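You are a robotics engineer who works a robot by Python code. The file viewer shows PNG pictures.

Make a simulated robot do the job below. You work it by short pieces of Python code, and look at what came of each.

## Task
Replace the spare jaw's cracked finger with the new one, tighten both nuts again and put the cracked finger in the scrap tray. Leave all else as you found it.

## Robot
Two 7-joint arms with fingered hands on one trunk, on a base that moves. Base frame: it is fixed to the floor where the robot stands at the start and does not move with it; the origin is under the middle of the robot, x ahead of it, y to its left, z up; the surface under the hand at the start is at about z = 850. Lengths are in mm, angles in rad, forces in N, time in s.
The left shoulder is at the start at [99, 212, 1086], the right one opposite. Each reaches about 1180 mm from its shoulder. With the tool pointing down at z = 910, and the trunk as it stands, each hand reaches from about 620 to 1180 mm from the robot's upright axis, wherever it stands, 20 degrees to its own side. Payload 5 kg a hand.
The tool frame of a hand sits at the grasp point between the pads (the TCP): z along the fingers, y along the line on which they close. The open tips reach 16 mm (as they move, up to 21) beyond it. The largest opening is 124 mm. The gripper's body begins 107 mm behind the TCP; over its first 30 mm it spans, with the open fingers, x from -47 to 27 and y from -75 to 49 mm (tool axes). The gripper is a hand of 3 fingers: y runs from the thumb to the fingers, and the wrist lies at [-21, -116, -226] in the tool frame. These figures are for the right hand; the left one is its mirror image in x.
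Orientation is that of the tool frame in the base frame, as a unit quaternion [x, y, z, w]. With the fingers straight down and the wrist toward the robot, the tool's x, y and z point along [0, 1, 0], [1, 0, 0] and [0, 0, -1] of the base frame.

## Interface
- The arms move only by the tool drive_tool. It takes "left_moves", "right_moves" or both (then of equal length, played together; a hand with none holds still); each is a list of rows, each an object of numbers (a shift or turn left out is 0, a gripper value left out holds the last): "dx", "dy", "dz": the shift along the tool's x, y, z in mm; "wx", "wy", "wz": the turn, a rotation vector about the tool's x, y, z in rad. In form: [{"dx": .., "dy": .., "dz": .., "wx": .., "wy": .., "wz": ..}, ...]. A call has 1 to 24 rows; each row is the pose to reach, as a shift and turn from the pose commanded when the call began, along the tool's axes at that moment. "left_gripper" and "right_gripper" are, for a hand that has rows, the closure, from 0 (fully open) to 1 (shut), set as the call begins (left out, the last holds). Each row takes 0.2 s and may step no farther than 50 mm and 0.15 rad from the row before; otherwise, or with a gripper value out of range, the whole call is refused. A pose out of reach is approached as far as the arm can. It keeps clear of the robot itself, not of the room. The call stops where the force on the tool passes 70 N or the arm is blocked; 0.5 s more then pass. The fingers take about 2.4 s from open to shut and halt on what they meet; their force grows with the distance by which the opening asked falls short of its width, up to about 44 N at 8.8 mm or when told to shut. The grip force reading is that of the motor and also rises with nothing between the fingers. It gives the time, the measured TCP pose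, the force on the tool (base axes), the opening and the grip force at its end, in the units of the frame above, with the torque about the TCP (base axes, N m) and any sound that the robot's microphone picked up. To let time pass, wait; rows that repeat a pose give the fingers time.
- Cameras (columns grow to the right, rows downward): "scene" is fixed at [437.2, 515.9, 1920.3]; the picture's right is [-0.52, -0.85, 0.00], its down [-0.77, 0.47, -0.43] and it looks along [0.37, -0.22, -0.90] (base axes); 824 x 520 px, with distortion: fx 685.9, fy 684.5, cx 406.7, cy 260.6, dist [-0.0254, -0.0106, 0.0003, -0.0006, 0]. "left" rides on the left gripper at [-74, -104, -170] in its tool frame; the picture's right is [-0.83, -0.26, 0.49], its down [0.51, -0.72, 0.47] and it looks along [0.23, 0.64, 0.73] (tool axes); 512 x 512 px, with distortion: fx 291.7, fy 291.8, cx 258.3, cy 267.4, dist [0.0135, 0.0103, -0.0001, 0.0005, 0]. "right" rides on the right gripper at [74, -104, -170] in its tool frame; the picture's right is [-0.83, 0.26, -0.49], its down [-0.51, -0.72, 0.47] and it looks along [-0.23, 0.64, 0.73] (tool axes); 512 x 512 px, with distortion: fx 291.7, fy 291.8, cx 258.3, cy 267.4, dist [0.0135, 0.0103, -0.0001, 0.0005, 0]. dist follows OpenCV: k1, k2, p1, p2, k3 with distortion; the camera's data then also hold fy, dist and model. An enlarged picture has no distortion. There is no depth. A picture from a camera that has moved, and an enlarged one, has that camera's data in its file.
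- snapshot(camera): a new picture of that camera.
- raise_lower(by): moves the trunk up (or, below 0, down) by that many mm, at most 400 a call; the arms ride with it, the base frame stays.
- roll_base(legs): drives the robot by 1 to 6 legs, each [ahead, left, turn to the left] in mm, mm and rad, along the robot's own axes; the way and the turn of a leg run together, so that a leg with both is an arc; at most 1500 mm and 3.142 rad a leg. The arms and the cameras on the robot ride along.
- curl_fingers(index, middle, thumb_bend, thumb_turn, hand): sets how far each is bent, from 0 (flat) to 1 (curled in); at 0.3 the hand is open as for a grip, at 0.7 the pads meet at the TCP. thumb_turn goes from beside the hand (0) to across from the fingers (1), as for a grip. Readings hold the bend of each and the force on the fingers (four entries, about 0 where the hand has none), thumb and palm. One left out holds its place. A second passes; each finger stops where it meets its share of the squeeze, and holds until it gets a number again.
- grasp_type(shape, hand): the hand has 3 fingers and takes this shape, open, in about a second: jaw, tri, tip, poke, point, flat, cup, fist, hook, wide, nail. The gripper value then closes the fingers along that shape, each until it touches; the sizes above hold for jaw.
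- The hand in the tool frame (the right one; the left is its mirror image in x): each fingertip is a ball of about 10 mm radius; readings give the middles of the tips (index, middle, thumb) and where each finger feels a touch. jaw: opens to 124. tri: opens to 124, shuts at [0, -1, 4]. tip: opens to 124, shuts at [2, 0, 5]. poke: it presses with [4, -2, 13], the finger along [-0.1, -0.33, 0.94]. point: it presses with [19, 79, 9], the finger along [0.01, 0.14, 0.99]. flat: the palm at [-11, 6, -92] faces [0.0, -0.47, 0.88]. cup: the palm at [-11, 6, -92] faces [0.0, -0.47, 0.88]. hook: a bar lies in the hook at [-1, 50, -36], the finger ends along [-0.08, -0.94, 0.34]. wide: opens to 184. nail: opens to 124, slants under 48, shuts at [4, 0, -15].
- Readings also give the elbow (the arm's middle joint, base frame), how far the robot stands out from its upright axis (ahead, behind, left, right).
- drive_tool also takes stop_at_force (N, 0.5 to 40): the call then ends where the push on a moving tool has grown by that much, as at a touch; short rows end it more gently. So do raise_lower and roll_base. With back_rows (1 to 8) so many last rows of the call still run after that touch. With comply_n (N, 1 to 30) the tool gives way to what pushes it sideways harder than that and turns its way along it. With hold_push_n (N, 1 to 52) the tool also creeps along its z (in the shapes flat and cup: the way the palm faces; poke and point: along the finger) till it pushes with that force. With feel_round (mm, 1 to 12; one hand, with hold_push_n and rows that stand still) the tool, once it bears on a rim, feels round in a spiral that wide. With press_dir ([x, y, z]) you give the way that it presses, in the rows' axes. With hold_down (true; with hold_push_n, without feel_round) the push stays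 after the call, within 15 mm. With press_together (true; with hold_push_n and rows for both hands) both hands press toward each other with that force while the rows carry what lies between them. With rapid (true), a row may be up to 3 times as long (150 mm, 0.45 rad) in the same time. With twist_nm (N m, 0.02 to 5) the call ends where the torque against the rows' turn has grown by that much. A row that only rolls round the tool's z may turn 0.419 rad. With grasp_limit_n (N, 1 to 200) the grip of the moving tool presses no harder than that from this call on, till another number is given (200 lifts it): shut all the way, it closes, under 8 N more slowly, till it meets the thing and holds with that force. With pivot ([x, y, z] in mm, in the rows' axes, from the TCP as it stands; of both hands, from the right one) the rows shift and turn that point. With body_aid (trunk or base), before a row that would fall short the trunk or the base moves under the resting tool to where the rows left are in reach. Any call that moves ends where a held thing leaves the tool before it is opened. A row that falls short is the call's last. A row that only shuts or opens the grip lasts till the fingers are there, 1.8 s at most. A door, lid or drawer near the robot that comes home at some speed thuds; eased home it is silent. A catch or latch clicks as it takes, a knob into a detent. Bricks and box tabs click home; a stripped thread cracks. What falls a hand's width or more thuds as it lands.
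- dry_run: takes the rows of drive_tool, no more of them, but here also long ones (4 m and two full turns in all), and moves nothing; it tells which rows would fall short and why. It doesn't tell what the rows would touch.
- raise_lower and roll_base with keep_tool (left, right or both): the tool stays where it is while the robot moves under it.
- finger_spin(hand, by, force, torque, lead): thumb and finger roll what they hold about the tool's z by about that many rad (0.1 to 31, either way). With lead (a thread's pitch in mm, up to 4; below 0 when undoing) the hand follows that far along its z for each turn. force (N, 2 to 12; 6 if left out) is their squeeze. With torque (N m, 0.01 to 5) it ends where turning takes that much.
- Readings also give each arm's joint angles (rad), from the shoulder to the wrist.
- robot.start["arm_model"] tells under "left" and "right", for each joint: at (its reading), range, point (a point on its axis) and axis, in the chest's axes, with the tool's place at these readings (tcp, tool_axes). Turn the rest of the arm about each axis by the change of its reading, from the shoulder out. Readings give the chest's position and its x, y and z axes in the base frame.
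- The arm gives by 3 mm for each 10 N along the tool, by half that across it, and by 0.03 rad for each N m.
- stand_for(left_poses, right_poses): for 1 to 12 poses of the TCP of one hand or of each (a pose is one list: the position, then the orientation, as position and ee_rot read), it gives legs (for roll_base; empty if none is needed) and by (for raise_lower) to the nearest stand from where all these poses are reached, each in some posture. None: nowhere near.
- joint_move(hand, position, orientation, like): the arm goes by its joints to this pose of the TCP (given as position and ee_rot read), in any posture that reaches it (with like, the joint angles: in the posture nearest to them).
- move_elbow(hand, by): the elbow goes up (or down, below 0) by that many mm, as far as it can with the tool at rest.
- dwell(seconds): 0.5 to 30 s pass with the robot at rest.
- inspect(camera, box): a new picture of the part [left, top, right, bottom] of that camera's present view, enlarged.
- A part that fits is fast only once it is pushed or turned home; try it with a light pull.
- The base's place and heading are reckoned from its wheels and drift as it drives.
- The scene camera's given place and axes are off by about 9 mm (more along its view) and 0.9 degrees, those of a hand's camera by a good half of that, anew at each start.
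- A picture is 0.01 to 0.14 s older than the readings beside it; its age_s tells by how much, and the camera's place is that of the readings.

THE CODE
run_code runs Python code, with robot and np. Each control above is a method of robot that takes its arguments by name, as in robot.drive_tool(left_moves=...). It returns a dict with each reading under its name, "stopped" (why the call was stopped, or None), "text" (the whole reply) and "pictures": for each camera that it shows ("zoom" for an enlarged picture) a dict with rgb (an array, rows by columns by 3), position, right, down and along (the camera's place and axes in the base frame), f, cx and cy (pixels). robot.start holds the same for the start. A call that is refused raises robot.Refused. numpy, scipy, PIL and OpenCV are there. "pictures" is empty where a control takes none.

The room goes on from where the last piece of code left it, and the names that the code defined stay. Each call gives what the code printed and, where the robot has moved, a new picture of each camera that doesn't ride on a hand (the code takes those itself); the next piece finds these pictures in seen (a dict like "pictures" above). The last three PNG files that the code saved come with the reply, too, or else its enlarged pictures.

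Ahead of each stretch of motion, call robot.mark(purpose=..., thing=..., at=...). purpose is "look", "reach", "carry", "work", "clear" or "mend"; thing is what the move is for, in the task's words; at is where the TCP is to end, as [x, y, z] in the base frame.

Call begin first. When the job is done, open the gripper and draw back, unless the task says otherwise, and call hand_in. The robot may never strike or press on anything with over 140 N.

Request:
begin()

```text
The code runs in /workdir/runs/start0.
t: 0.0
left_position: [654.7, 492.5, 1091.6]
left_ee_rot: [0.707, 0.707, 0.0, 0.0]
left_ft_force: [0.2, 0.3, 0.9]
left_wrist_torque: [0.01, -0.02, -0.03]
left_width: 123.7
left_grasp_force: 0.0
left_shape: jaw
left_bend: [0.3, 0.3, 0.3, 0.97]
left_finger forces: [0.0, 0.0, 0.0, 0.0, 0.1, 0.0]
left_fingertips: [[-8.5, 70.8, 3.9], [15.6, 71.0, 4.1], [-0.2, -72.3, 1.9]]
left_joint angles: [1.51, 1.14, -0.105, 1.937, 1.22, -1.848, 0.391]
left_elbow: [280.5, 644.0, 984.1]
right_position: [693.2, -32.2, 1041.4]
right_ee_rot: [0.707, 0.707, 0.0, 0.0]
right_ft_force: [0.6, -0.3, 0.0]
right_wrist_torque: [-0.04, 0.01, -0.02]
right_width: 123.5
right_grasp_force: 0.0
right_shape: jaw
right_bend: [0.3, 0.3, 0.3, 0.97]
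right_finger forces: [0.1, 0.0, 0.0, 0.0, 0.0, 0.0]
right_fingertips: [[9.7, 70.9, 3.6], [-16.4, 70.8, 4.9], [0.2, -71.7, 2.2]]
right_joint angles: [1.991, 0.501, -0.894, 2.063, 0.955, -2.011, 1.161]
right_elbow: [524.8, -418.4, 1016.9]
trunk travel left (down, up): [-275.0, 288.0]
robot x, y, heading: [-2.2, 1.4, 0.0]
stands out: [788.0, 297.0, 736.0, 508.0]
chest position: [82.3, 0.1, 1097.1]
chest axes: [[0.8074, 0.0, -0.59], [0.0, 1.0, 0.0], [0.59, 0.0, 0.8074]]
at 0 s; pictures: scene
```

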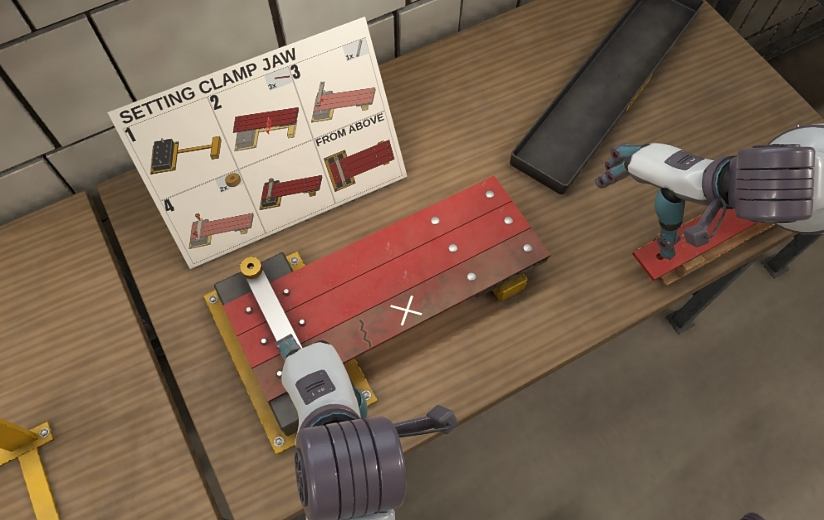

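```python
from PIL import Image
import json
print(robot.start.keys())
def save(p,name,s=1):
    im=Image.fromarray(p['rgb'])
    if s!=1: im=im.resize((int(im.width*s),int(im.height*s)),Image.LANCZOS)
    im.save(name)
r=robot.inspect(camera='scene',box=[100,10,420,280]); z1=r['pictures']['zoom']; print(z1['rgb'].shape,{k:v for k,v in z1.items() if k!='rgb'})
save(z1,'a.png')
r=robot.snapshot(camera='left'); L0=r['pictures']['left']; save(L0,'b.png',1.5)
r=robot.snapshot(camera='right'); R0=r['pictures']['right']; save(R0,'c.png',1.5)
print(json.dumps(robot.start['arm_model']))
print({k:v for k,v in L0.items() if k!='rgb'})
```

```text
dict_keys(['stopped', 'text', 't', 'left_position', 'left_ee_rot', 'left_ft_force', 'left_wrist_torque', 'left_width', 'left_grasp_force', 'left_shape', 'left_bend', 'left_finger forces', 'left_fingertips', 'left_joint angles', 'left_elbow', 'right_position', 'right_ee_rot', 'right_ft_force', 'right_wrist_torque', 'right_width', 'right_grasp_force', 'right_shape', 'right_bend', 'right_finger forces', 'right_fingertips', 'right_joint angles', 'right_elbow', 'trunk travel left (down, up)', 'robot x, y, heading', 'stands out', 'chest position', 'chest axes', 'pictures', 'arm_model'])
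(517, 824, 3) {'position': array([ 437.2,  515.9, 1920.3]), 'right': array([-0.5209, -0.8536,  0.    ]), 'down': array([-0.7703,  0.4701, -0.4309]), 'along': array([ 0.3679, -0.2245, -0.9024]), 'f': 1299.8, 'cx': 692.5, 'cy': 480.4, 'age_s': 0.09}
{"left": {"at": [1.50919, 1.13953, -0.10437, 1.93697, 1.21999, -1.84813, 0.39095], "range": [[-1.15192, 2.96706], [-0.40143, 2.56563], [-2.56563, 2.56563], [0.03491, 2.51327], [-2.86234, 2.86234], [-2.00713, 2.00713], [-3.00197, 3.00197]], "point": [[20.0, 127.9, 0.0], [20.0, 211.7, 0.0], [79.9, 342.1, -3.7], [225.2, 644.8, 23.1], [240.6, 622.9, 166.5], [239.4, 513.0, 445.9], [292.0, 513.0, 430.0]], "axis": [[0.0, -1.0, 0.0], [0.0615, 0.0, 0.9981], [-0.4172, -0.9084, 0.0257], [0.8954, -0.4157, -0.1596], [0.004, 0.366, -0.9306], [-0.1105, -0.9247, -0.3642], [-0.957, 0.0001, 0.2901]], "slides": [false, false, false, false, false, false, false], "tcp": [465.9, 491.6, 332.1], "tool_axes": [[0.0, 1.0, -0.0005], [0.8076, 0.0003, 0.5897], [0.5897, -0.0004, -0.8076]]}, "right": {"at": [1.99142, 0.50178, -0.89431, 2.06368, 0.95435, -2.0101, 1.16029], "range": [[-1.15192, 2.96706], [-0.40143, 2.56563], [-2.56563, 2.56563], [0.03491, 2.51327], [-2.86234, 2.86234], [-2.00713, 2.00713], [-3.00197, 3.00197]], "point": [[20.0, -128.0, 0.0], [20.0, -211.7, 0.0], [134.9, -280.8, 51.4], [406.0, -417.3, 197.3], [390.1, -303.6, 287.2], [299.3, -54.4, 428.0], [351.9, -54.4, 412.1]], "axis": [[0.0, -1.0, 0.0], [0.4084, 0.0, -0.9128], [0.8003, -0.481, 0.358], [-0.5933, -0.5489, 0.5889], [-0.3022, 0.8299, 0.469], [0.2658, -0.3991, 0.8775], [0.9571, 0.0, -0.2899]], "slides": [false, false, false, false, false, false, false], "tcp": [525.8, -33.0, 314.3], "tool_axes": [[0.0, 1.0, 0.0001], [0.8075, -0.0001, 0.5899], [0.5899, 0.0001, -0.8075]]}}
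{'position': array([ 551.3,  417.3, 1261.5]), 'right': array([-0.2624, -0.8299, -0.4924]), 'down': array([-0.7219,  0.5074, -0.4706]), 'along': array([ 0.6404,  0.232 , -0.7322]), 'f': 291.7, 'cx': 258.3, 'cy': 267.4, 'fy': 291.8, 'dist': array([ 0.0135,  0.0103, -0.0001,  0.0005,  0.    ]), 'model': 'radial', 'age_s': 0.023}
at 0 s; pictures: a.png, b.png, c.png
```

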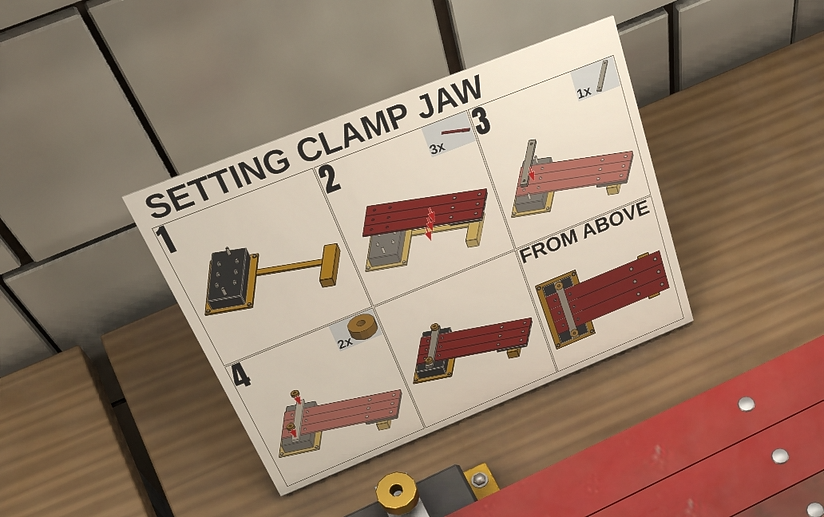

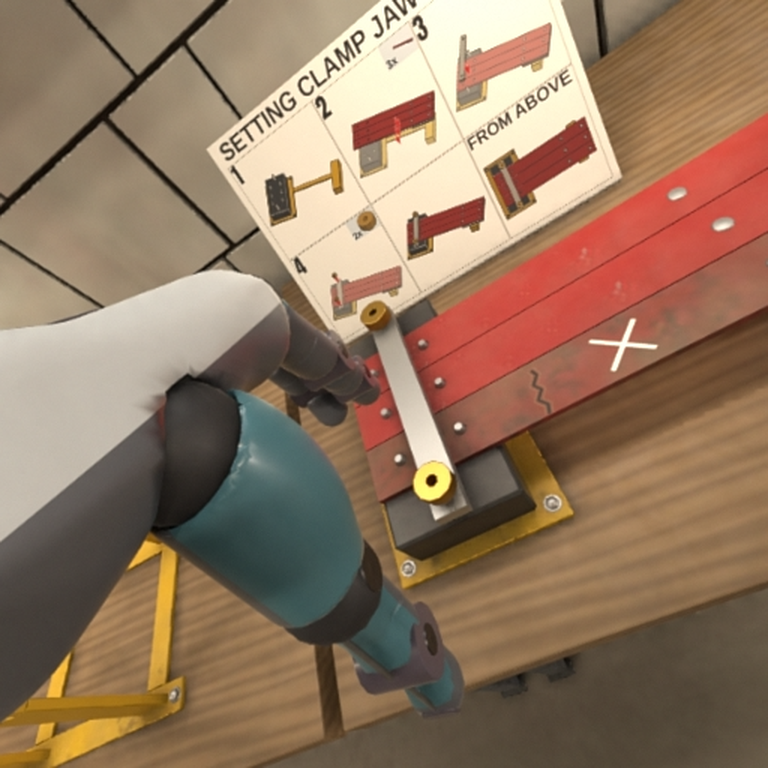

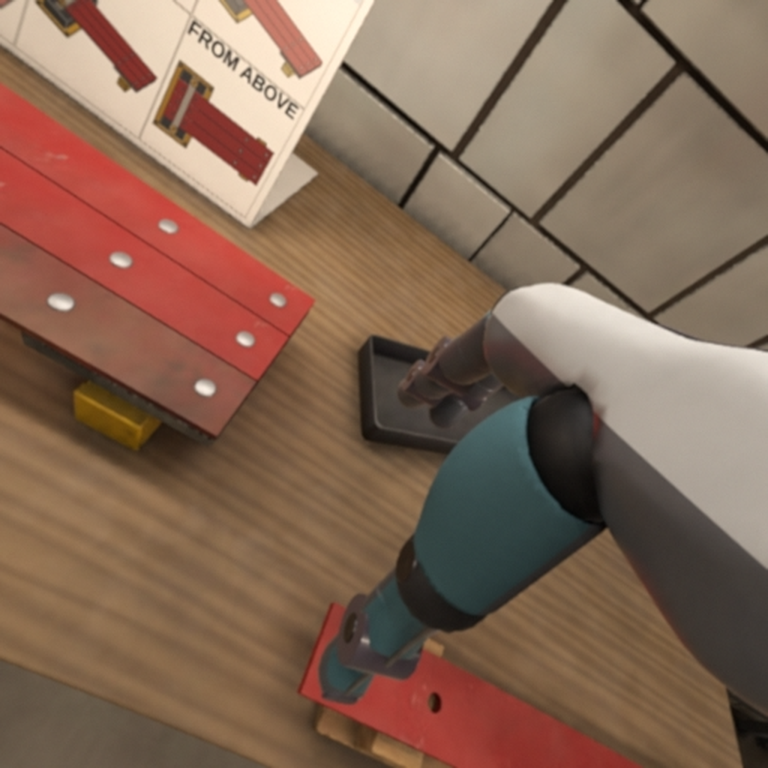

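```python
S0=robot.start['pictures']['scene']
r=robot.inspect(camera='scene',box=[135,110,285,210]); save(r['pictures']['zoom'],'a.png')
r=robot.inspect(camera='scene',box=[225,50,405,165]); save(r['pictures']['zoom'],'b.png')
r=robot.inspect(camera='scene',box=[180,150,400,260]); save(r['pictures']['zoom'],'c.png')
```

```text
at 0 s; pictures: a.png, b.png, c.png
```

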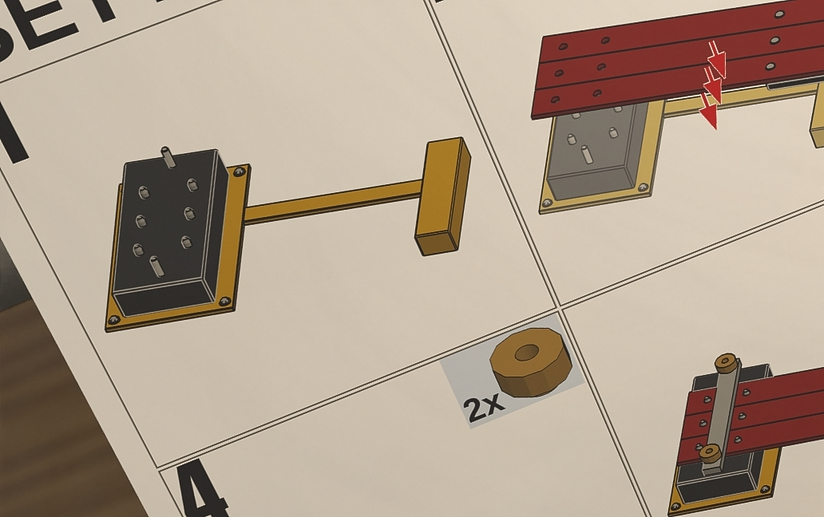

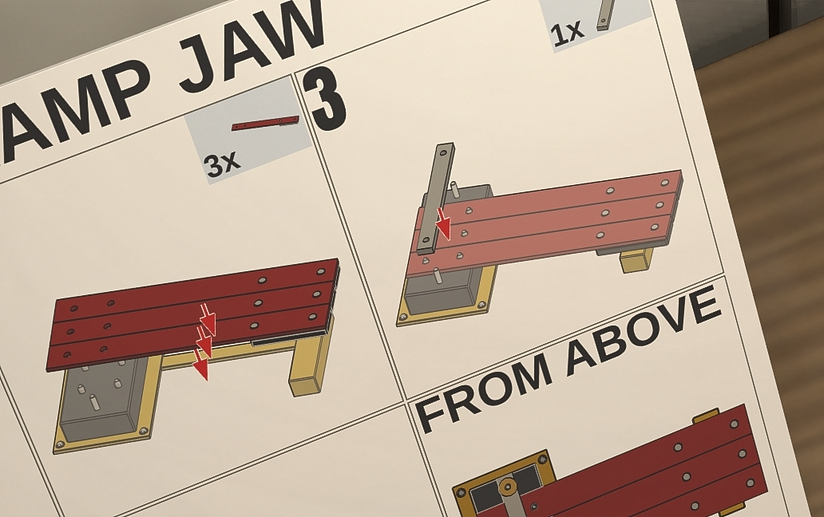

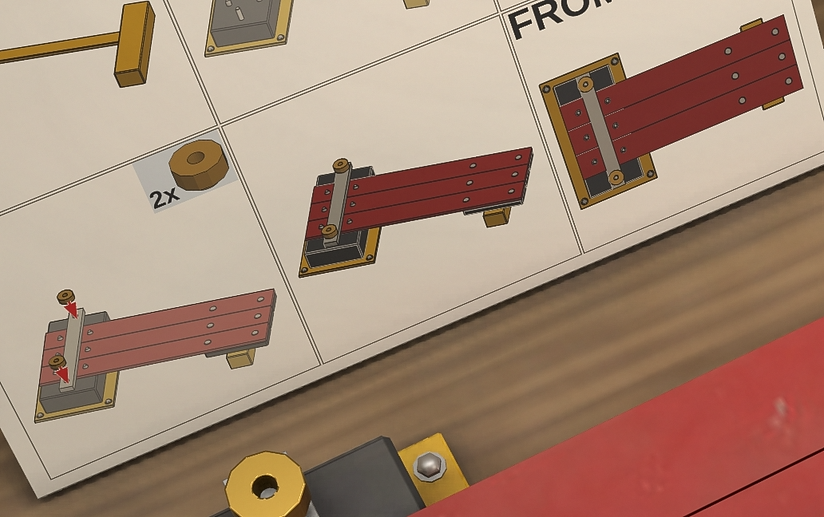

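```python
r=robot.inspect(camera='scene',box=[195,235,405,395]); ZS1=r['pictures']['zoom']; save(ZS1,'a.png')
r=robot.inspect(camera='left',box=[220,180,400,400]); ZL1=r['pictures']['zoom']; save(ZL1,'b.png',1.6)
r=robot.inspect(camera='scene',box=[600,150,824,310]); ZS2=r['pictures']['zoom']; save(ZS2,'c.png')
```

```text
at 0 s; pictures: a.png, b.png, c.png
```

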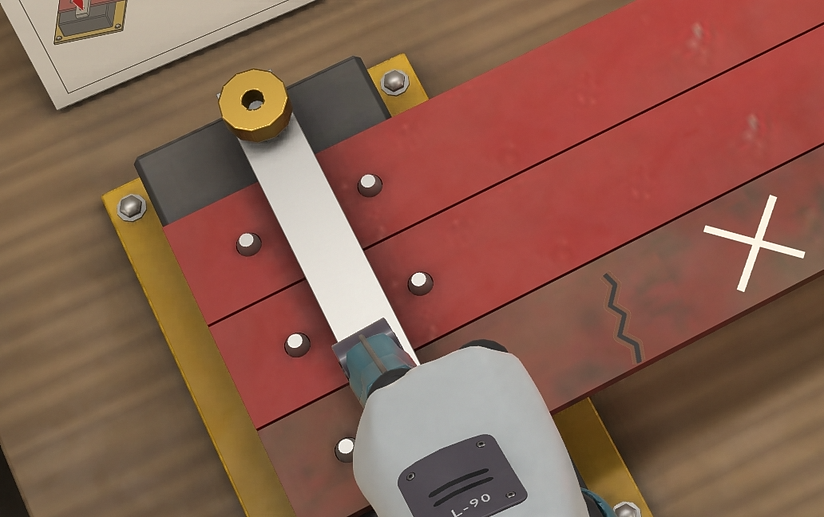

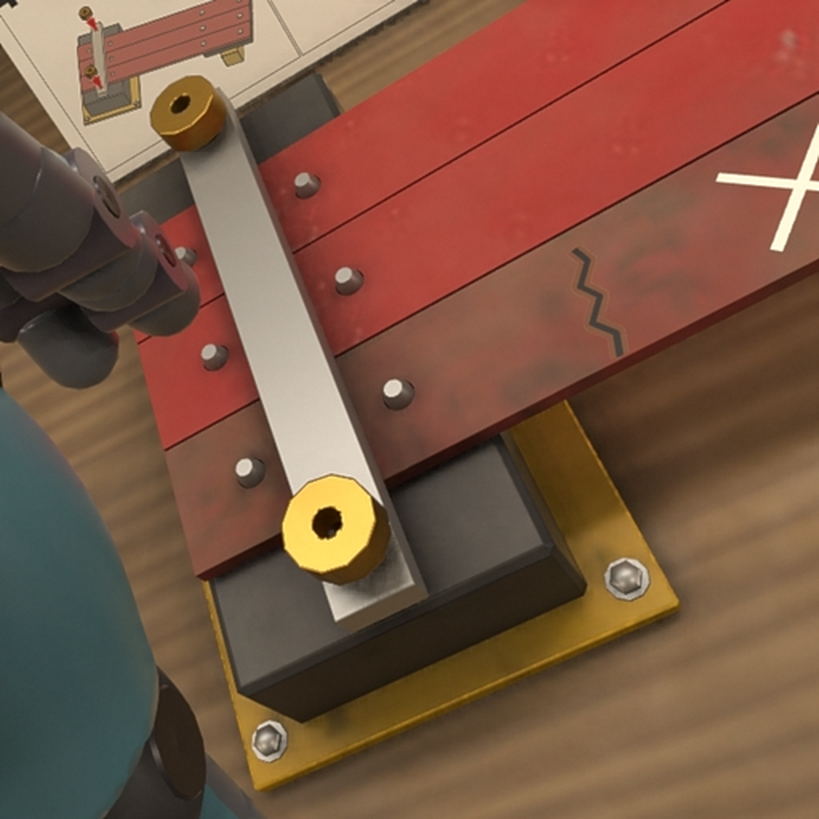

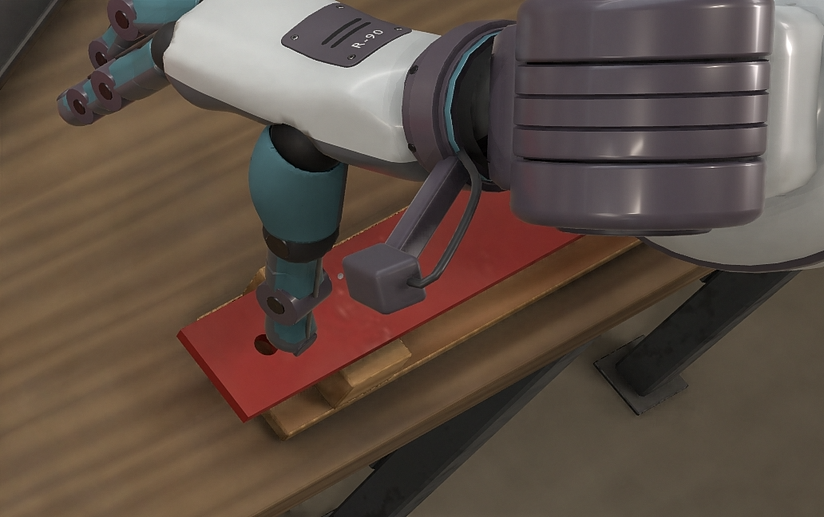

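```python
import cv2
from scipy.spatial.transform import Rotation as Rot
np.set_printoptions(precision=2,suppress=True,linewidth=160)
def camR(p): return np.array([p['right'],p['down'],p['along']]).T
def K(p): return np.array([[p['f'],0,p['cx']],[0,p.get('fy',p['f']),p['cy']],[0,0,1.]])
def ray(p,u,v):
    d=np.array(p['dist'],float) if 'dist' in p and p['dist'] is not None else np.zeros(5)
    x=cv2.undistortPoints(np.array([[[u,v]]],float),K(p),d)[0,0]
    w=camR(p)@np.array([x[0],x[1],1.]); return np.array(p['position'],float),w/np.linalg.norm(w)
def onz(p,u,v,z):
    o,w=ray(p,u,v); return o+w*(z-o[2])/w[2]
def proj(p,X):
    X=np.atleast_2d(np.array(X,float)); c=(X-np.array(p['position']))@camR(p)
    d=np.array(p['dist'],float) if 'dist' in p and p['dist'] is not None else np.zeros(5)
    uv,_=cv2.projectPoints(c,np.zeros(3),np.zeros(3),K(p),d); return uv[:,0]
def tri(*obs):
    A=np.zeros((3,3));b=np.zeros(3);rs=[]
    for p,u,v in obs:
        o,w=ray(p,u,v);M=np.eye(3)-np.outer(w,w);A+=M;b+=M@o;rs.append((o,M))
    X=np.linalg.solve(A,b); return X,[round(float(np.linalg.norm(M@(X-o))),1) for o,M in rs]
s=1.6
pts={'nutfar':((253,100),(180,104)),'pinA2':((370,182),(303,181)),'pinB2':((420,280),(345,277)),'pinB1':((297,341),(210,353)),'pinC1':((345,446),(246,468)),'pinA1':((247,241),(183,252)),'crk0':((606,275),(574,250)),'crk1':((639,361),(620,355)),'boltNR':((626,513),(627,577)),'cornerAB':((208,326),(137,342)),'cornerBC':((258,430),(164,450))}
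for k,(a,b) in pts.items():
    print(k,*tri((ZS1,*a),(ZL1,b[0]/s,b[1]/s)))
for k,a,b in [('rivA2',(490,194),(278,300)),('rivB2',(508,220),(246,339)),('rivC2',(528,248),(205,387)),('rivA1',(435,220),(168,226)),('rivB1',(453,248),(121,260)),('rivC1',(471,277),(61,301)),('cornerA',(494,176),(314,300)),('cornerC',(550,256),(216,436)),('trayc',(512,154),(372,336)),('trayc2',(564,190),(362,437)),('new1',(633,252),(332,603)),('new2',(655,279),(300,691))]:
    print(k,*tri((S0,*a),(R0,b[0]/1.5,b[1]/1.5)))
r=robot.inspect(camera='right',box=[170,340,400,512]); ZR1=r['pictures']['zoom']; save(ZR1,'a.png',1.6)
r=robot.inspect(camera='right',box=[0,130,230,360]); ZR2=r['pictures']['zoom']; save(ZR2,'b.png',1.6)
r=robot.inspect(camera='scene',box=[420,0,740,310]); ZS3=r['pictures']['zoom']; save(ZS3,'c.png',1.3)
```

```text
nutfar [947.38 491.67 955.3 ] [4.0, 4.0]
pinA2 [893.98 461.21 924.42] [3.9, 3.9]
pinB2 [836.55 463.63 922.51] [3.7, 3.7]
pinB1 [837.02 527.68 926.39] [4.3, 4.3]
pinC1 [780.23 530.73 924.03] [3.9, 3.9]
pinA1 [897.2  525.19 924.19] [3.2, 3.2]
crk0 [797.05 384.22 912.72] [2.8, 2.8]
crk1 [752.42 391.5  907.26] [2.6, 2.6]
boltNR [702.22 429.52 856.75] [3.7, 3.7]
cornerAB [867.78 560.12 922.12] [3.8, 3.8]
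cornerBC [808.31 561.88 923.28] [4.0, 4.0]
rivA2 [882.42  77.18 914.56] [1.8, 1.8]
rivB2 [825.74  79.47 912.99] [2.0, 2.0]
rivC2 [765.69  82.21 914.42] [2.6, 2.6]
rivA1 [889.03 184.51 912.78] [1.4, 1.4]
rivB1 [830.28 186.93 911.92] [2.1, 2.1]
rivC1 [772.35 190.36 910.79] [2.7, 2.7]
cornerA [908.53  50.76 914.57] [1.6, 1.6]
cornerC [737.54  57.14 908.54] [3.4, 3.4]
trayc [946.44 -20.43 880.87] [2.3, 2.3]
trayc2 [840.08 -61.13 861.04] [2.6, 2.6]
new1 [675.03 -74.01 890.45] [2.3, 2.3]
new2 [620.27 -78.67 877.65] [3.3, 3.3]
at 0 s; pictures: a.png, b.png, c.png
```

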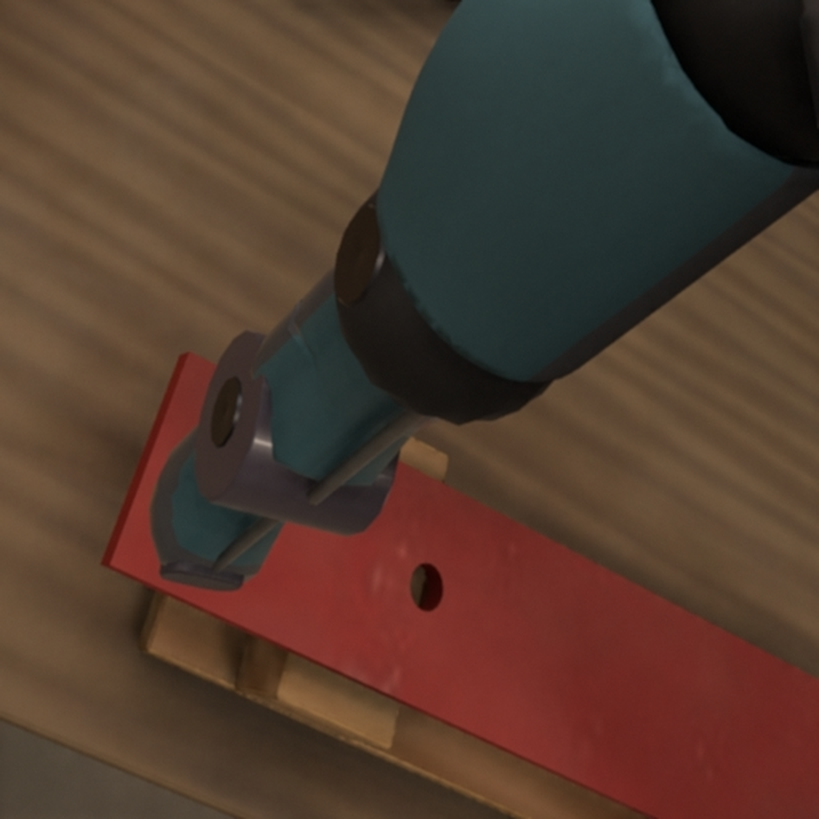

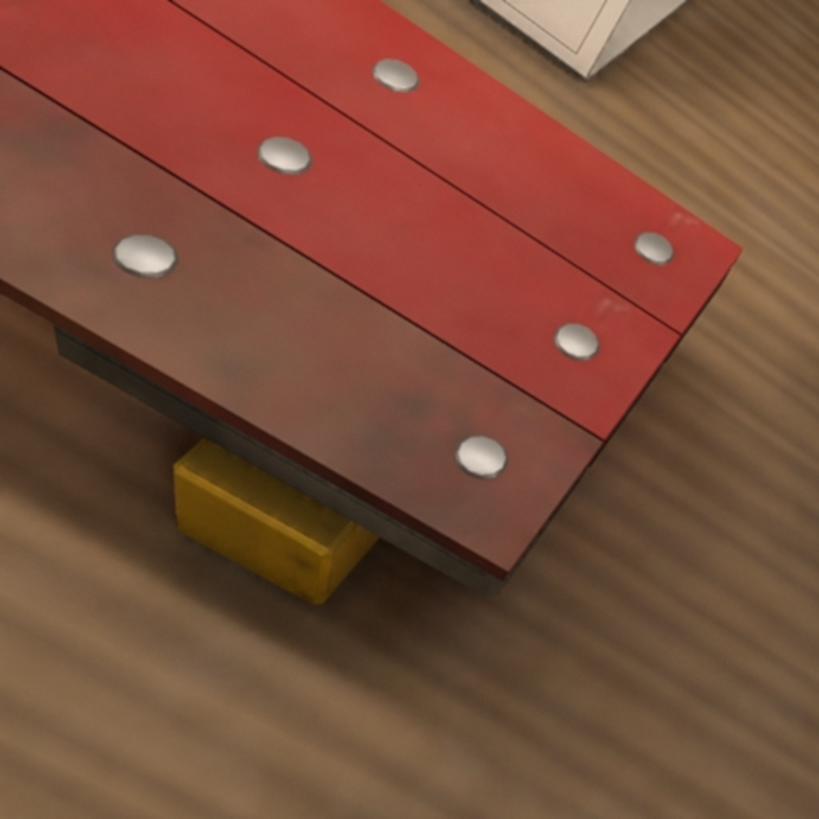

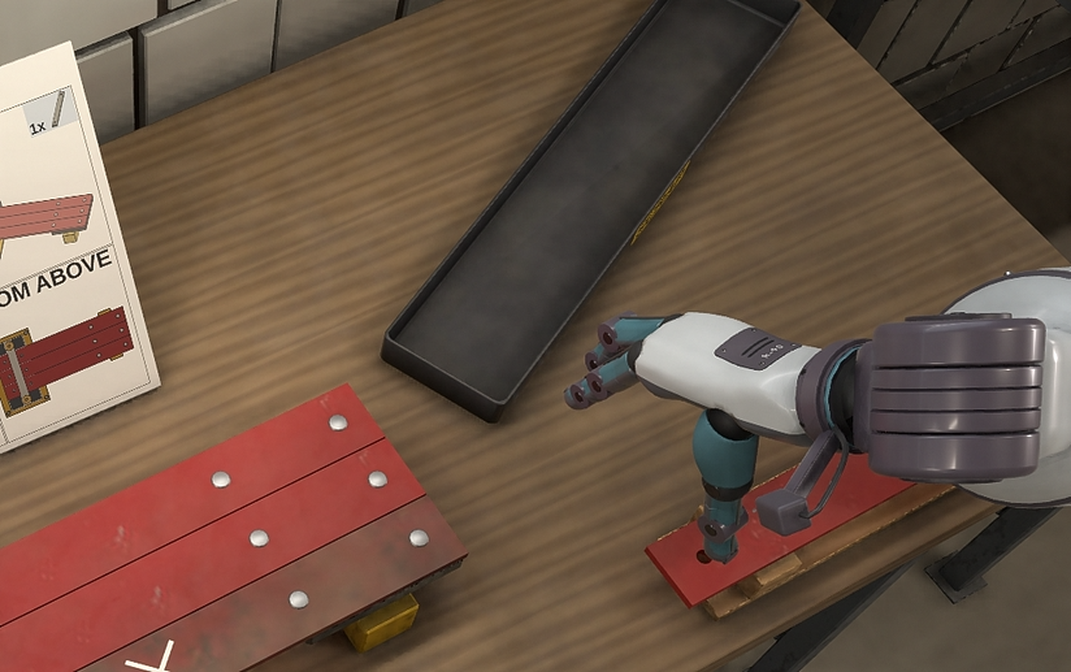

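```python
r=robot.inspect(camera='left',box=[262,290,342,370]); ZL2=r['pictures']['zoom']; save(ZL2,'a.png',1.6)
r=robot.inspect(camera='scene',box=[222,245,302,305]); ZS4=r['pictures']['zoom']; save(ZS4,'b.png',1)
def topdown(p,x0,x1,y0,y1,z,res=1.0):
    xs=np.arange(x1,x0,-res); ys=np.arange(y1,y0,-res)
    X,Y=np.meshgrid(xs,ys,indexing='ij'); P=np.stack([X.ravel(),Y.ravel(),np.full(X.size,z)],1)
    c=(P-np.array(p['position']))@camR(p); x=c[:,0]/c[:,2]; y=c[:,1]/c[:,2]
    d=np.array(p['dist'],float) if 'dist' in p and p['dist'] is not None else np.zeros(5)
    r2=x*x+y*y; k=1+d[0]*r2+d[1]*r2**2+d[4]*r2**3
    xd=x*k+2*d[2]*x*y+d[3]*(r2+2*x*x); yd=y*k+d[2]*(r2+2*y*y)+2*d[3]*x*y
    u=(xd*p['f']+p['cx']); v=(yd*p.get('fy',p['f'])+p['cy']); u[c[:,2]<=0]=-10
    return cv2.remap(np.ascontiguousarray(p['rgb']),u.reshape(X.shape).astype('float32'),v.reshape(X.shape).astype('float32'),cv2.INTER_CUBIC)
def grid(im,x0,x1,y0,y1,res,step=100):
    im=im.copy()
    for x in np.arange(np.ceil(x0/step)*step,x1,step):
        r_=int(round((x1-x)/res)); cv2.line(im,(0,r_),(im.shape[1],r_),(0,255,255),1); cv2.putText(im,'%d'%x,(2,r_-2),0,0.4,(255,255,255),1)
    for y in np.arange(np.ceil(y0/step)*step,y1,step):
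        c_=int(round((y1-y)/res)); cv2.line(im,(c_,0),(c_,im.shape[0]),(0,255,255),1); cv2.putText(im,'%d'%y,(c_+2,12),0,0.4,(255,255,255),1)
    return im
Image.fromarray(grid(topdown(S0,500,1300,-800,800,850,1.25),500,1300,-800,800,1.25)).save('c.png')
for u,v in [(512,154),(564,186),(702,5),(640,0)]: print(onz(S0,u,v,882))
print(onz(ZL1,328/1.6,523/1.6,953))
```

```text
[944.36 -17.55 882.  ]
[840.6  -57.11 882.  ]
[1043.41 -569.65  882.  ]
[1120.39 -467.26  882.  ]
[723.07 502.6  953.  ]
at 0 s; pictures: a.png, b.png, c.png
```

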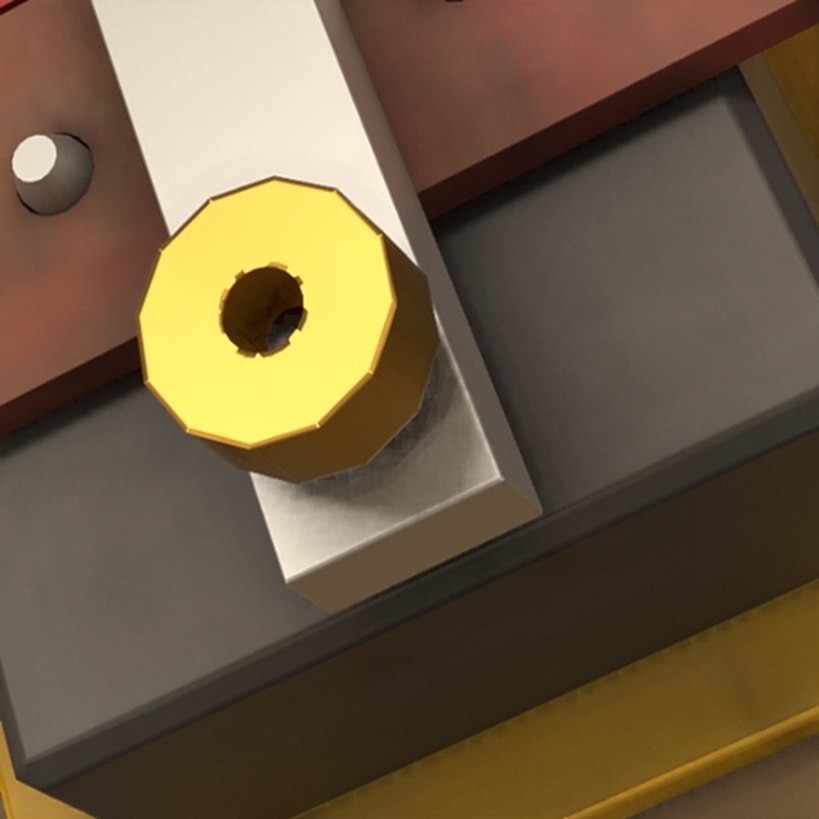

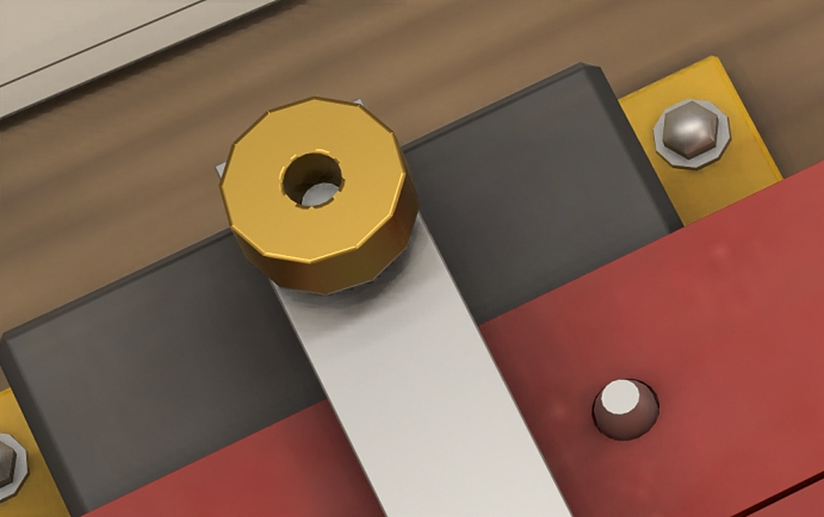

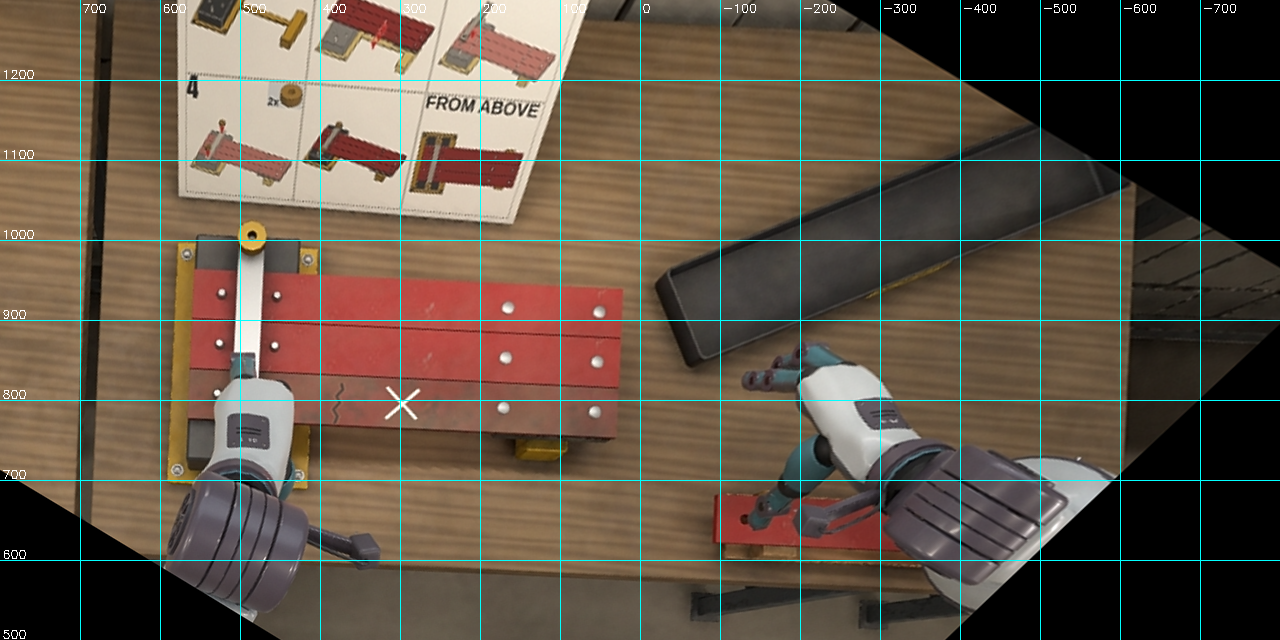

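```python
def vheight(p,top,bot,ztop):
    T=onz(p,*top,ztop); o,w=ray(p,*bot)
    t=((T[:2]-o[:2])@w[:2])/(w[:2]@w[:2]); B=o+t*w
    return T,ztop-B[2],np.linalg.norm(B[:2]-T[:2])
f=lambda a:(a[0]/1.6,a[1]/1.6)
print('nut',vheight(ZL2,f((318,426)),f((366,462)),950))
print('nut',vheight(ZL2,f((249,446)),f((302,483)),950))
print('bar',vheight(ZL2,f((500,480)),f((541,513)),930))
print('bar',vheight(ZL2,f((286,580)),f((331,612)),930))
print('nut d',np.linalg.norm(onz(ZL2,*f((275,177)),950)-onz(ZL2,*f((249,448)),950)))
print('hole d',np.linalg.norm(onz(ZL2,*f((266,265)),950)-onz(ZL2,*f((258,353)),950)))
print('blk',vheight(ZL1,f((240,692)),f((304,721)),906))
print('blk',vheight(ZL1,f((552,546)),f((585,593)),906))
print('fing',vheight(ZL1,f((198,577)),f((208,582)),914))
print('tip',vheight(ZR2,f((506,572)),f((504,580)),913),vheight(ZR2,f((506,572)),f((497,595)),913))
print('pin', onz(ZL2,*f((35,157)),924), onz(ZL2,*f((55,174)),914))
# kinematic model
AM=robot.start['arm_model']
def fk(hand,q,st):
    m=AM[hand]; P=[np.array(p,float) for p in m['point']]; A=[np.array(a,float) for a in m['axis']]
    R=np.eye(3); t=np.zeros(3); pts=[]
    for i in range(7):
        p=R@P[i]+t; a=R@A[i]; a=a/np.linalg.norm(a); pts.append(p)
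        Ri=Rot.from_rotvec(a*(q[i]-m['at'][i])).as_matrix()
        R=Ri@R; t=Ri@(t-p)+p
    C=np.array(st['chest axes']).T; c=np.array(st['chest position'])
    return C@(R@np.array(m['tcp'])+t)+c, C@R@np.array(m['tool_axes']).T, [C@p+c for p in pts]
ST=robot.start
print(fk('left',ST['left_joint angles'],ST))
def Rdown(yaw=0.,tilt=0.):
    R0_=np.array([[0,1,0],[1,0,0],[0,0,-1.]]).T
    return Rot.from_euler('z',yaw).as_matrix()@Rot.from_euler('y',-tilt).as_matrix()@R0_
def pose(st,h): return np.array(st[h+'_position'],float),Rot.from_quat(st[h+'_ee_rot']).as_matrix()
def row(p0,R0_,p,R):
    d=R0_.T@(np.array(p,float)-p0); w=Rot.from_matrix(R0_.T@R).as_rotvec()
    return dict(dx=float(d[0]),dy=float(d[1]),dz=float(d[2]),wx=float(w[0]),wy=float(w[1]),wz=float(w[2]))
def dry(h,wps,st=None):
    p0,R0_=pose(st or ST,h)
    r=robot.dry_run(**{h+'_moves':[row(p0,R0_,p,R) for p,R in wps]}); return r['text']
print(dry('left',[([723,502,940],Rdown()),([947,492,940],Rdown())]))
print(dry('left',[([835,497,950],Rdown(-np.pi/2))]))
print(dry('left',[([835,497,950],Rdown(np.pi/2))]))
print(dry('left',[([770,290,950],Rdown()),([990,-290,950],Rdown(0.35)),([990,-290,870],Rdown(0.35))]))
print(dry('right',[([770,290,950],Rdown()),([990,-290,950],Rdown(0.35)),([990,-290,870],Rdown(0.35))]))
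print(dry('right',[([645,-350,885],Rdown())]))
```

```text
nut (array([708.28, 502.54, 950.  ]), np.float64(14.097370410086), np.float64(0.06502971318887017))
nut (array([710.17, 511.25, 950.  ]), np.float64(15.041571018807872), np.float64(0.12415901097236946))
bar (array([701.18, 489.6 , 930.  ]), np.float64(13.764715293841277), np.float64(0.06608661912212488))
bar (array([702.43, 518.83, 930.  ]), np.float64(13.887458348930295), np.float64(0.24246618841085468))
nut d 33.967014800059594
hole d 11.040967501625525
blk (array([706.09, 569.51, 906.  ]), np.float64(53.07983650191113), np.float64(0.36821016949906454))
blk (array([701.6 , 446.31, 906.  ]), np.float64(50.32214700616805), np.float64(1.6898300050857447))
fing (array([751.16, 569.36, 914.  ]), np.float64(7.369462252984704), np.float64(0.3151453399807602))
tip (array([738.68,  55.95, 913.  ]), np.float64(5.3517129954739175), np.float64(0.508788294397655)) (array([738.68,  55.95, 913.  ]), np.float64(16.63270080621544), np.float64(0.6435975034411213))
pin [777.73 533.62 924.  ] [780.22 535.04 914.  ]
(array([ 654.37,  491.78, 1090.65]), array([[-0.,  1.,  0.],
       [ 1.,  0.,  0.],
       [ 0.,  0., -1.]]), [array([  98.45,  128.  , 1085.3 ]), array([  98.45,  211.8 , 1085.3 ]), array([ 144.61,  342.23, 1047.05]), array([277.7 , 644.99, 983.14]), array([ 374.71,  623.05, 1089.85]), array([ 538.55,  513.06, 1316.13]), array([ 571.66,  513.08, 1272.27])])
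every row is in reach
left fingertips at the last pose, as now bent (base frame): [[1018.0, 482.0, 936.0], [1018.0, 507.0, 935.0], [875.0, 491.0, 938.0]]
every row is in reach
left fingertips at the last pose, as now bent (base frame): [[826.0, 425.0, 946.0], [851.0, 425.0, 945.0], [835.0, 568.0, 948.0]]
every row is in reach
left fingertips at the last pose, as now bent (base frame): [[844.0, 567.0, 946.0], [819.0, 567.0, 945.0], [835.0, 424.0, 948.0]]
left hand would fall short: row 2, 3 (row 2: the arm would meet the other arm; short by 330.0 mm and 0.175 rad; the last pose is in reach with the trunk moved by -250.0 mm; with body_aid the robot looks for a place from which the rows are in reach)
left fingertips at the last pose, as now bent (base frame): [[1060.0, -275.0, 866.0], [1052.0, -251.0, 865.0], [923.0, -316.0, 868.0]]
every row is in reach
right fingertips at the last pose, as now bent (base frame): [[1053.0, -258.0, 866.0], [1062.0, -282.0, 865.0], [922.0, -316.0, 868.0]]
every row is in reach
right fingertips at the last pose, as now bent (base frame): [[716.0, -342.0, 881.0], [716.0, -367.0, 880.0], [573.0, -351.0, 883.0]]
at 0 s; pictures: scene
```

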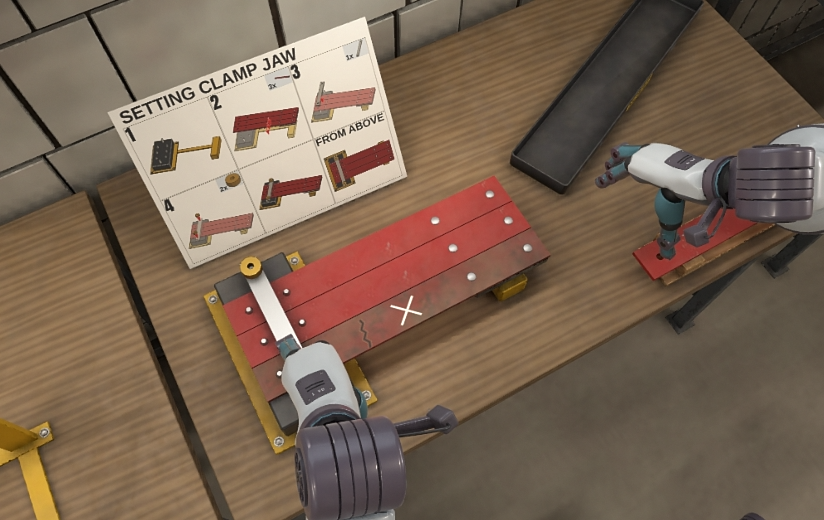

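```python
def P7(p,R): return [float(x) for x in p]+[float(x) for x in Rot.from_matrix(R).as_quat()]
Lp=[P7([723,502,940],Rdown()),P7([947,492,990],Rdown()),P7([835,497,950],Rdown(-np.pi/2)),P7([770,285,930],Rdown()),P7([980,-285,870],Rdown(0.38)),P7([980,-285,960],Rdown(0.38))]
Rp=[P7([765,70,905],Rdown(np.pi/2,0.8)),P7([645,-350,885],Rdown()),P7([770,285,915],Rdown())]
r=robot.stand_for(left_poses=Lp,right_poses=Rp); print(r['text'])
r=robot.stand_for(left_poses=Lp[4:5]); print(r['text'])
from scipy.optimize import least_squares
def ik(hand,p,R,st,q0=None,w=0.02):
    q0=np.array(st[hand+' _'] if False else (q0 if q0 is not None else st[hand+'_joint angles']),float)
    rg=np.array(AM[hand]['range'])
    def res(q):
        t,Rr,_=fk(hand,q,st); return np.r_[(t-p)/10,Rot.from_matrix(Rr@R.T).as_rotvec()*20,w*(q-q0)]
    s=least_squares(res,np.clip(q0,rg[:,0]+.011,rg[:,1]-.011),bounds=(rg[:,0]+.01,rg[:,1]-.01))
    t,Rr,pts=fk(hand,s.x,st); return s.x,round(np.linalg.norm(t-p),1),round(Rot.from_matrix(Rr@R.T).magnitude(),3),pts[3].round()
for h,Ps in (('left',Lp),('right',Rp)):
    for P in Ps: print(h,P[:3],*ik(h,np.array(P[:3]),Rot.from_quat(P[3:]).as_matrix(),ST))
print(dry('right',[([765,-20,960],Rdown(np.pi/2,0.8)),([765,70,905],Rdown(np.pi/2,0.8))]))
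print(dry('right',[([765,-20,960],Rdown(0.8,0.8)),([765,70,905],Rdown(0.8,0.8))]))
```

```text
legs: [[150.0, 0.0, 0.0], [0.0, 0.0, -0.262]]
by: -200.0
legs: [[150.0, -150.0, 0.0]]
by: 0.0
left [723.0, 502.0, 940.0] [ 1.23  1.09 -0.11  1.88  1.06 -1.58  0.32] 0.0 0.0 [255. 634. 920.]
left [947.0, 492.0, 990.0] [ 1.83  0.72 -0.47  1.19  0.84 -1.53  0.07] 0.0 0.0 [454. 517. 983.]
left [835.0, 497.0, 950.0] [ 1.92  0.76 -0.57  0.89  1.55 -2.   -1.41] 0.0 0.0 [ 453.  526. 1013.]
left [770.0, 285.0, 930.0] [ 1.51  0.78 -0.45  1.97  0.81 -1.76  0.61] 0.0 0.0 [390. 536. 884.]
left [980.0, -285.0, 870.0] [ 2.21 -0.39 -1.57  0.42  0.96 -1.33  1.27] 4.6 0.028 [ 527.   -4. 1090.]
left [980.0, -285.0, 960.0] [ 2.33 -0.39 -1.57  0.41  1.06 -1.38  1.22] 6.4 0.039 [ 524.   -4. 1140.]
right [765.0, 70.0, 905.0] [ 1.31  0.11 -0.21  1.59  1.59 -1.44 -0.88] 0.0 0.0 [ 425. -259.  737.]
right [645.0, -350.0, 885.0] [ 1.68  1.38 -0.94  2.26  1.08 -1.3   0.88] 0.0 0.0 [ 214. -675. 1043.]
right [770.0, 285.0, 915.0] [ 1.99 -0.07 -1.2   1.46  0.65 -1.77  1.26] 0.0 0.0 [ 566. -147.  999.]
every row is in reach
right fingertips at the last pose, as now bent (base frame): [[756.0, 121.0, 953.0], [781.0, 122.0, 953.0], [765.0, 20.0, 852.0]]
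every row is in reach
right fingertips at the last pose, as now bent (base frame): [[795.0, 113.0, 953.0], [813.0, 96.0, 953.0], [731.0, 34.0, 852.0]]
at 0 s; pictures: scene
```

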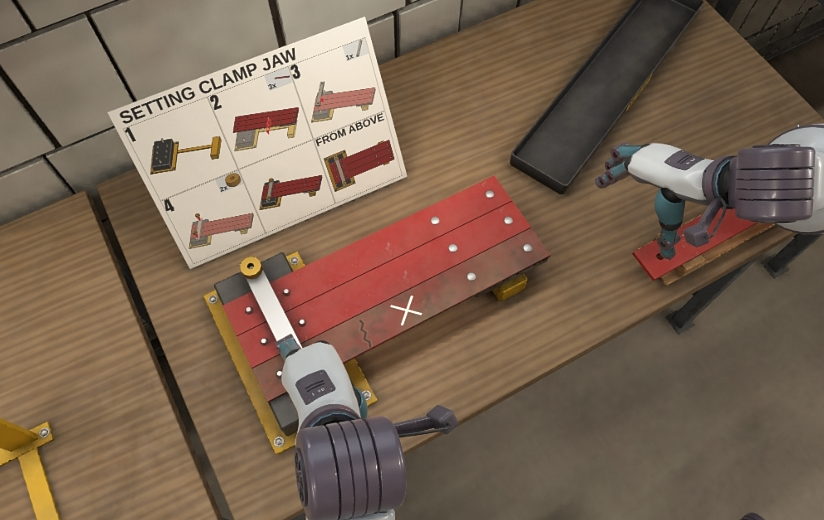

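```python
LOG=[]
def upd(r,show=True,hands=('left','right')):
    global ST
    if 'left_position' in r:
        ST=r; LOG.append({k:v for k,v in r.items() if k not in('pictures','text')})
    if show:
        print('t',r.get('t'),'stopped',r.get('stopped'))
        for h in hands:
            print(' ',h,'p',r[h+'_position'],'q',r[h+'_ee_rot'],'F',r[h+'_ft_force'],'T',r[h+'_wrist_torque'],'w',r[h+'_width'],'g',r[h+'_grasp_force'])
            print('    tips',r[h+'_fingertips'],'ff',r[h+'_finger forces'],'j',r[h+'_joint angles'])
        known=('t:','left_','right_','trunk travel','robot x','stands out','chest ')
        for l in r['text'].split('\n'):
            if l.strip() and (not l.startswith(known) or 'touch' in l): print('  >',l)
    return r
from scipy.spatial.transform import Slerp
def path(p0,R0_,wps,step=35.,astep=0.12,n=None,ease=True,blend=25.):
    # smooth polyline through waypoints (corners rounded), sampled into rows
    Ps=[np.array(p0,float)]+[np.array(p,float) for p,_ in wps]; Rs=Rot.from_matrix([R0_]+[R for _,R in wps])
    L=[max(np.linalg.norm(Ps[i+1]-Ps[i])/step,(Rs[i].inv()*Rs[i+1]).magnitude()/astep,1e-3) for i in range(len(wps))]
    s=np.r_[0,np.cumsum(L)]; sl=Slerp(s,Rs)
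    def pos(t):
        for i in range(1,len(Ps)-1):
            d0=np.linalg.norm(Ps[i]-Ps[i-1]); d1=np.linalg.norm(Ps[i+1]-Ps[i])
            if d0<1e-6 or d1<1e-6 or blend<=0: continue
            a=min(blend/d0,.5); b=min(blend/d1,.5); t0=s[i]-a*L[i-1]; t1=s[i]+b*L[i]
            if t0<t<t1:
                u=.5*(t-t0)/(s[i]-t0) if t<s[i] else .5+.5*(t-s[i])/(t1-s[i])
                A=Ps[i]+(Ps[i-1]-Ps[i])*a; B=Ps[i]+(Ps[i+1]-Ps[i])*b
                return (1-u)**2*A+2*u*(1-u)*Ps[i]+u*u*B
        return np.array([np.interp(t,s,[P[k] for P in Ps]) for k in range(3)])
    if n is None: n=int(np.ceil(s[-1]))+(2 if ease and s[-1]>2 else 0)
    n=max(n,1)
    wts=np.ones(n)
    if ease and n>=4: wts[0]=.55; wts[-1]=.35; wts[-2]=.75
    ts=np.cumsum(wts)/wts.sum()*s[-1]; ts[-1]=s[-1]
    return [(pos(t),sl(min(t,s[-1])).as_matrix()) for t in ts]
def go(h,wps,grip=None,step=35.,astep=0.12,n=None,hold=0,ease=True,blend=25.,show=True,**kw):
    p0,R0_=pose(ST,h)
    ps=path(p0,R0_,wps,step,astep,n,ease,blend); ps+= [ps[-1]]*hold
    assert len(ps)<=24,len(ps)
    a={h+'_moves':[row(p0,R0_,p,R) for p,R in ps]}
    if grip is not None: a[h+'_gripper']=float(grip)
    return upd(robot.drive_tool(**a,**kw),show,(h,))
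def stay(h,grip=None,n=1,show=True,**kw):
    a={h+'_moves':[dict(dx=0.)]*n}
    if grip is not None: a[h+'_gripper']=float(grip)
    return upd(robot.drive_tool(**a,**kw),show,(h,))
def snap(c,name=None,s=1.5):
    p=robot.snapshot(camera=c)['pictures'][c]
    if name: save(p,name,s)
    return p
def zoom(c,box,name=None,s=1.6):
    p=robot.inspect(camera=c,box=[int(b) for b in box])['pictures']['zoom']
    if name: save(p,name,s if c!='scene' else 1)
    return p
def zoomat(c,X,half,name=None,s=1.6):
    p=robot.snapshot(camera=c)['pictures'][c]; u,v=proj(p,X)[0]; H,W=p['rgb'].shape[:2]
    hx=half*(824/520 if c=='scene' else 1)
    u=np.clip(u,hx,W-hx); v=np.clip(v,half,H-half)
    return zoom(c,[u-hx,v-half,u+hx,v+half],name,s)
robot.mark(purpose='reach',thing='near nut',at=[723,502,938])
upd(robot.grasp_type(shape='tip',hand='left'),hands=('left',))
go('left',[([723,502,995],Rdown())],grip=0.5)
L1=snap('left','a.png'); ZL3=zoomat('left',[760,500,930],70,'b.png')
```

```text
t 0.9 stopped None
  left p [654.6, 492.6, 1091.7] q [0.707, 0.707, 0.0, 0.0] F [-0.1, -0.7, 0.1] T [0.02, 0.0, -0.02] w 119.2 g 0.1
    tips [[-1.6, 67.6, 3.9], [12.8, -3.7, -51.0], [-0.2, -72.3, 1.9]] ff [0.1, 0.0, 0.0, 0.0, 0.0, 0.1] j [1.51, 1.14, -0.105, 1.937, 1.22, -1.848, 0.391]
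t 2.6 stopped None
  left p [724.0, 501.0, 994.7] q [0.707, 0.707, -0.001, -0.001] F [-0.3, -0.4, 0.0] T [0.02, -0.01, 0.02] w 59.4 g 0.1
    tips [[0.1, 39.4, 4.5], [13.4, -4.5, -56.5], [0.3, -40.8, 3.2]] ff [0.0, 0.1, 0.0, 0.1, 0.0, 0.0] j [1.398, 1.127, -0.211, 1.85, 1.127, -1.623, 0.342]
  > left joints allow a turn about the tool's z of: [3.142, -2.618]
at 3 s; pictures: scene, a.png, b.png
```

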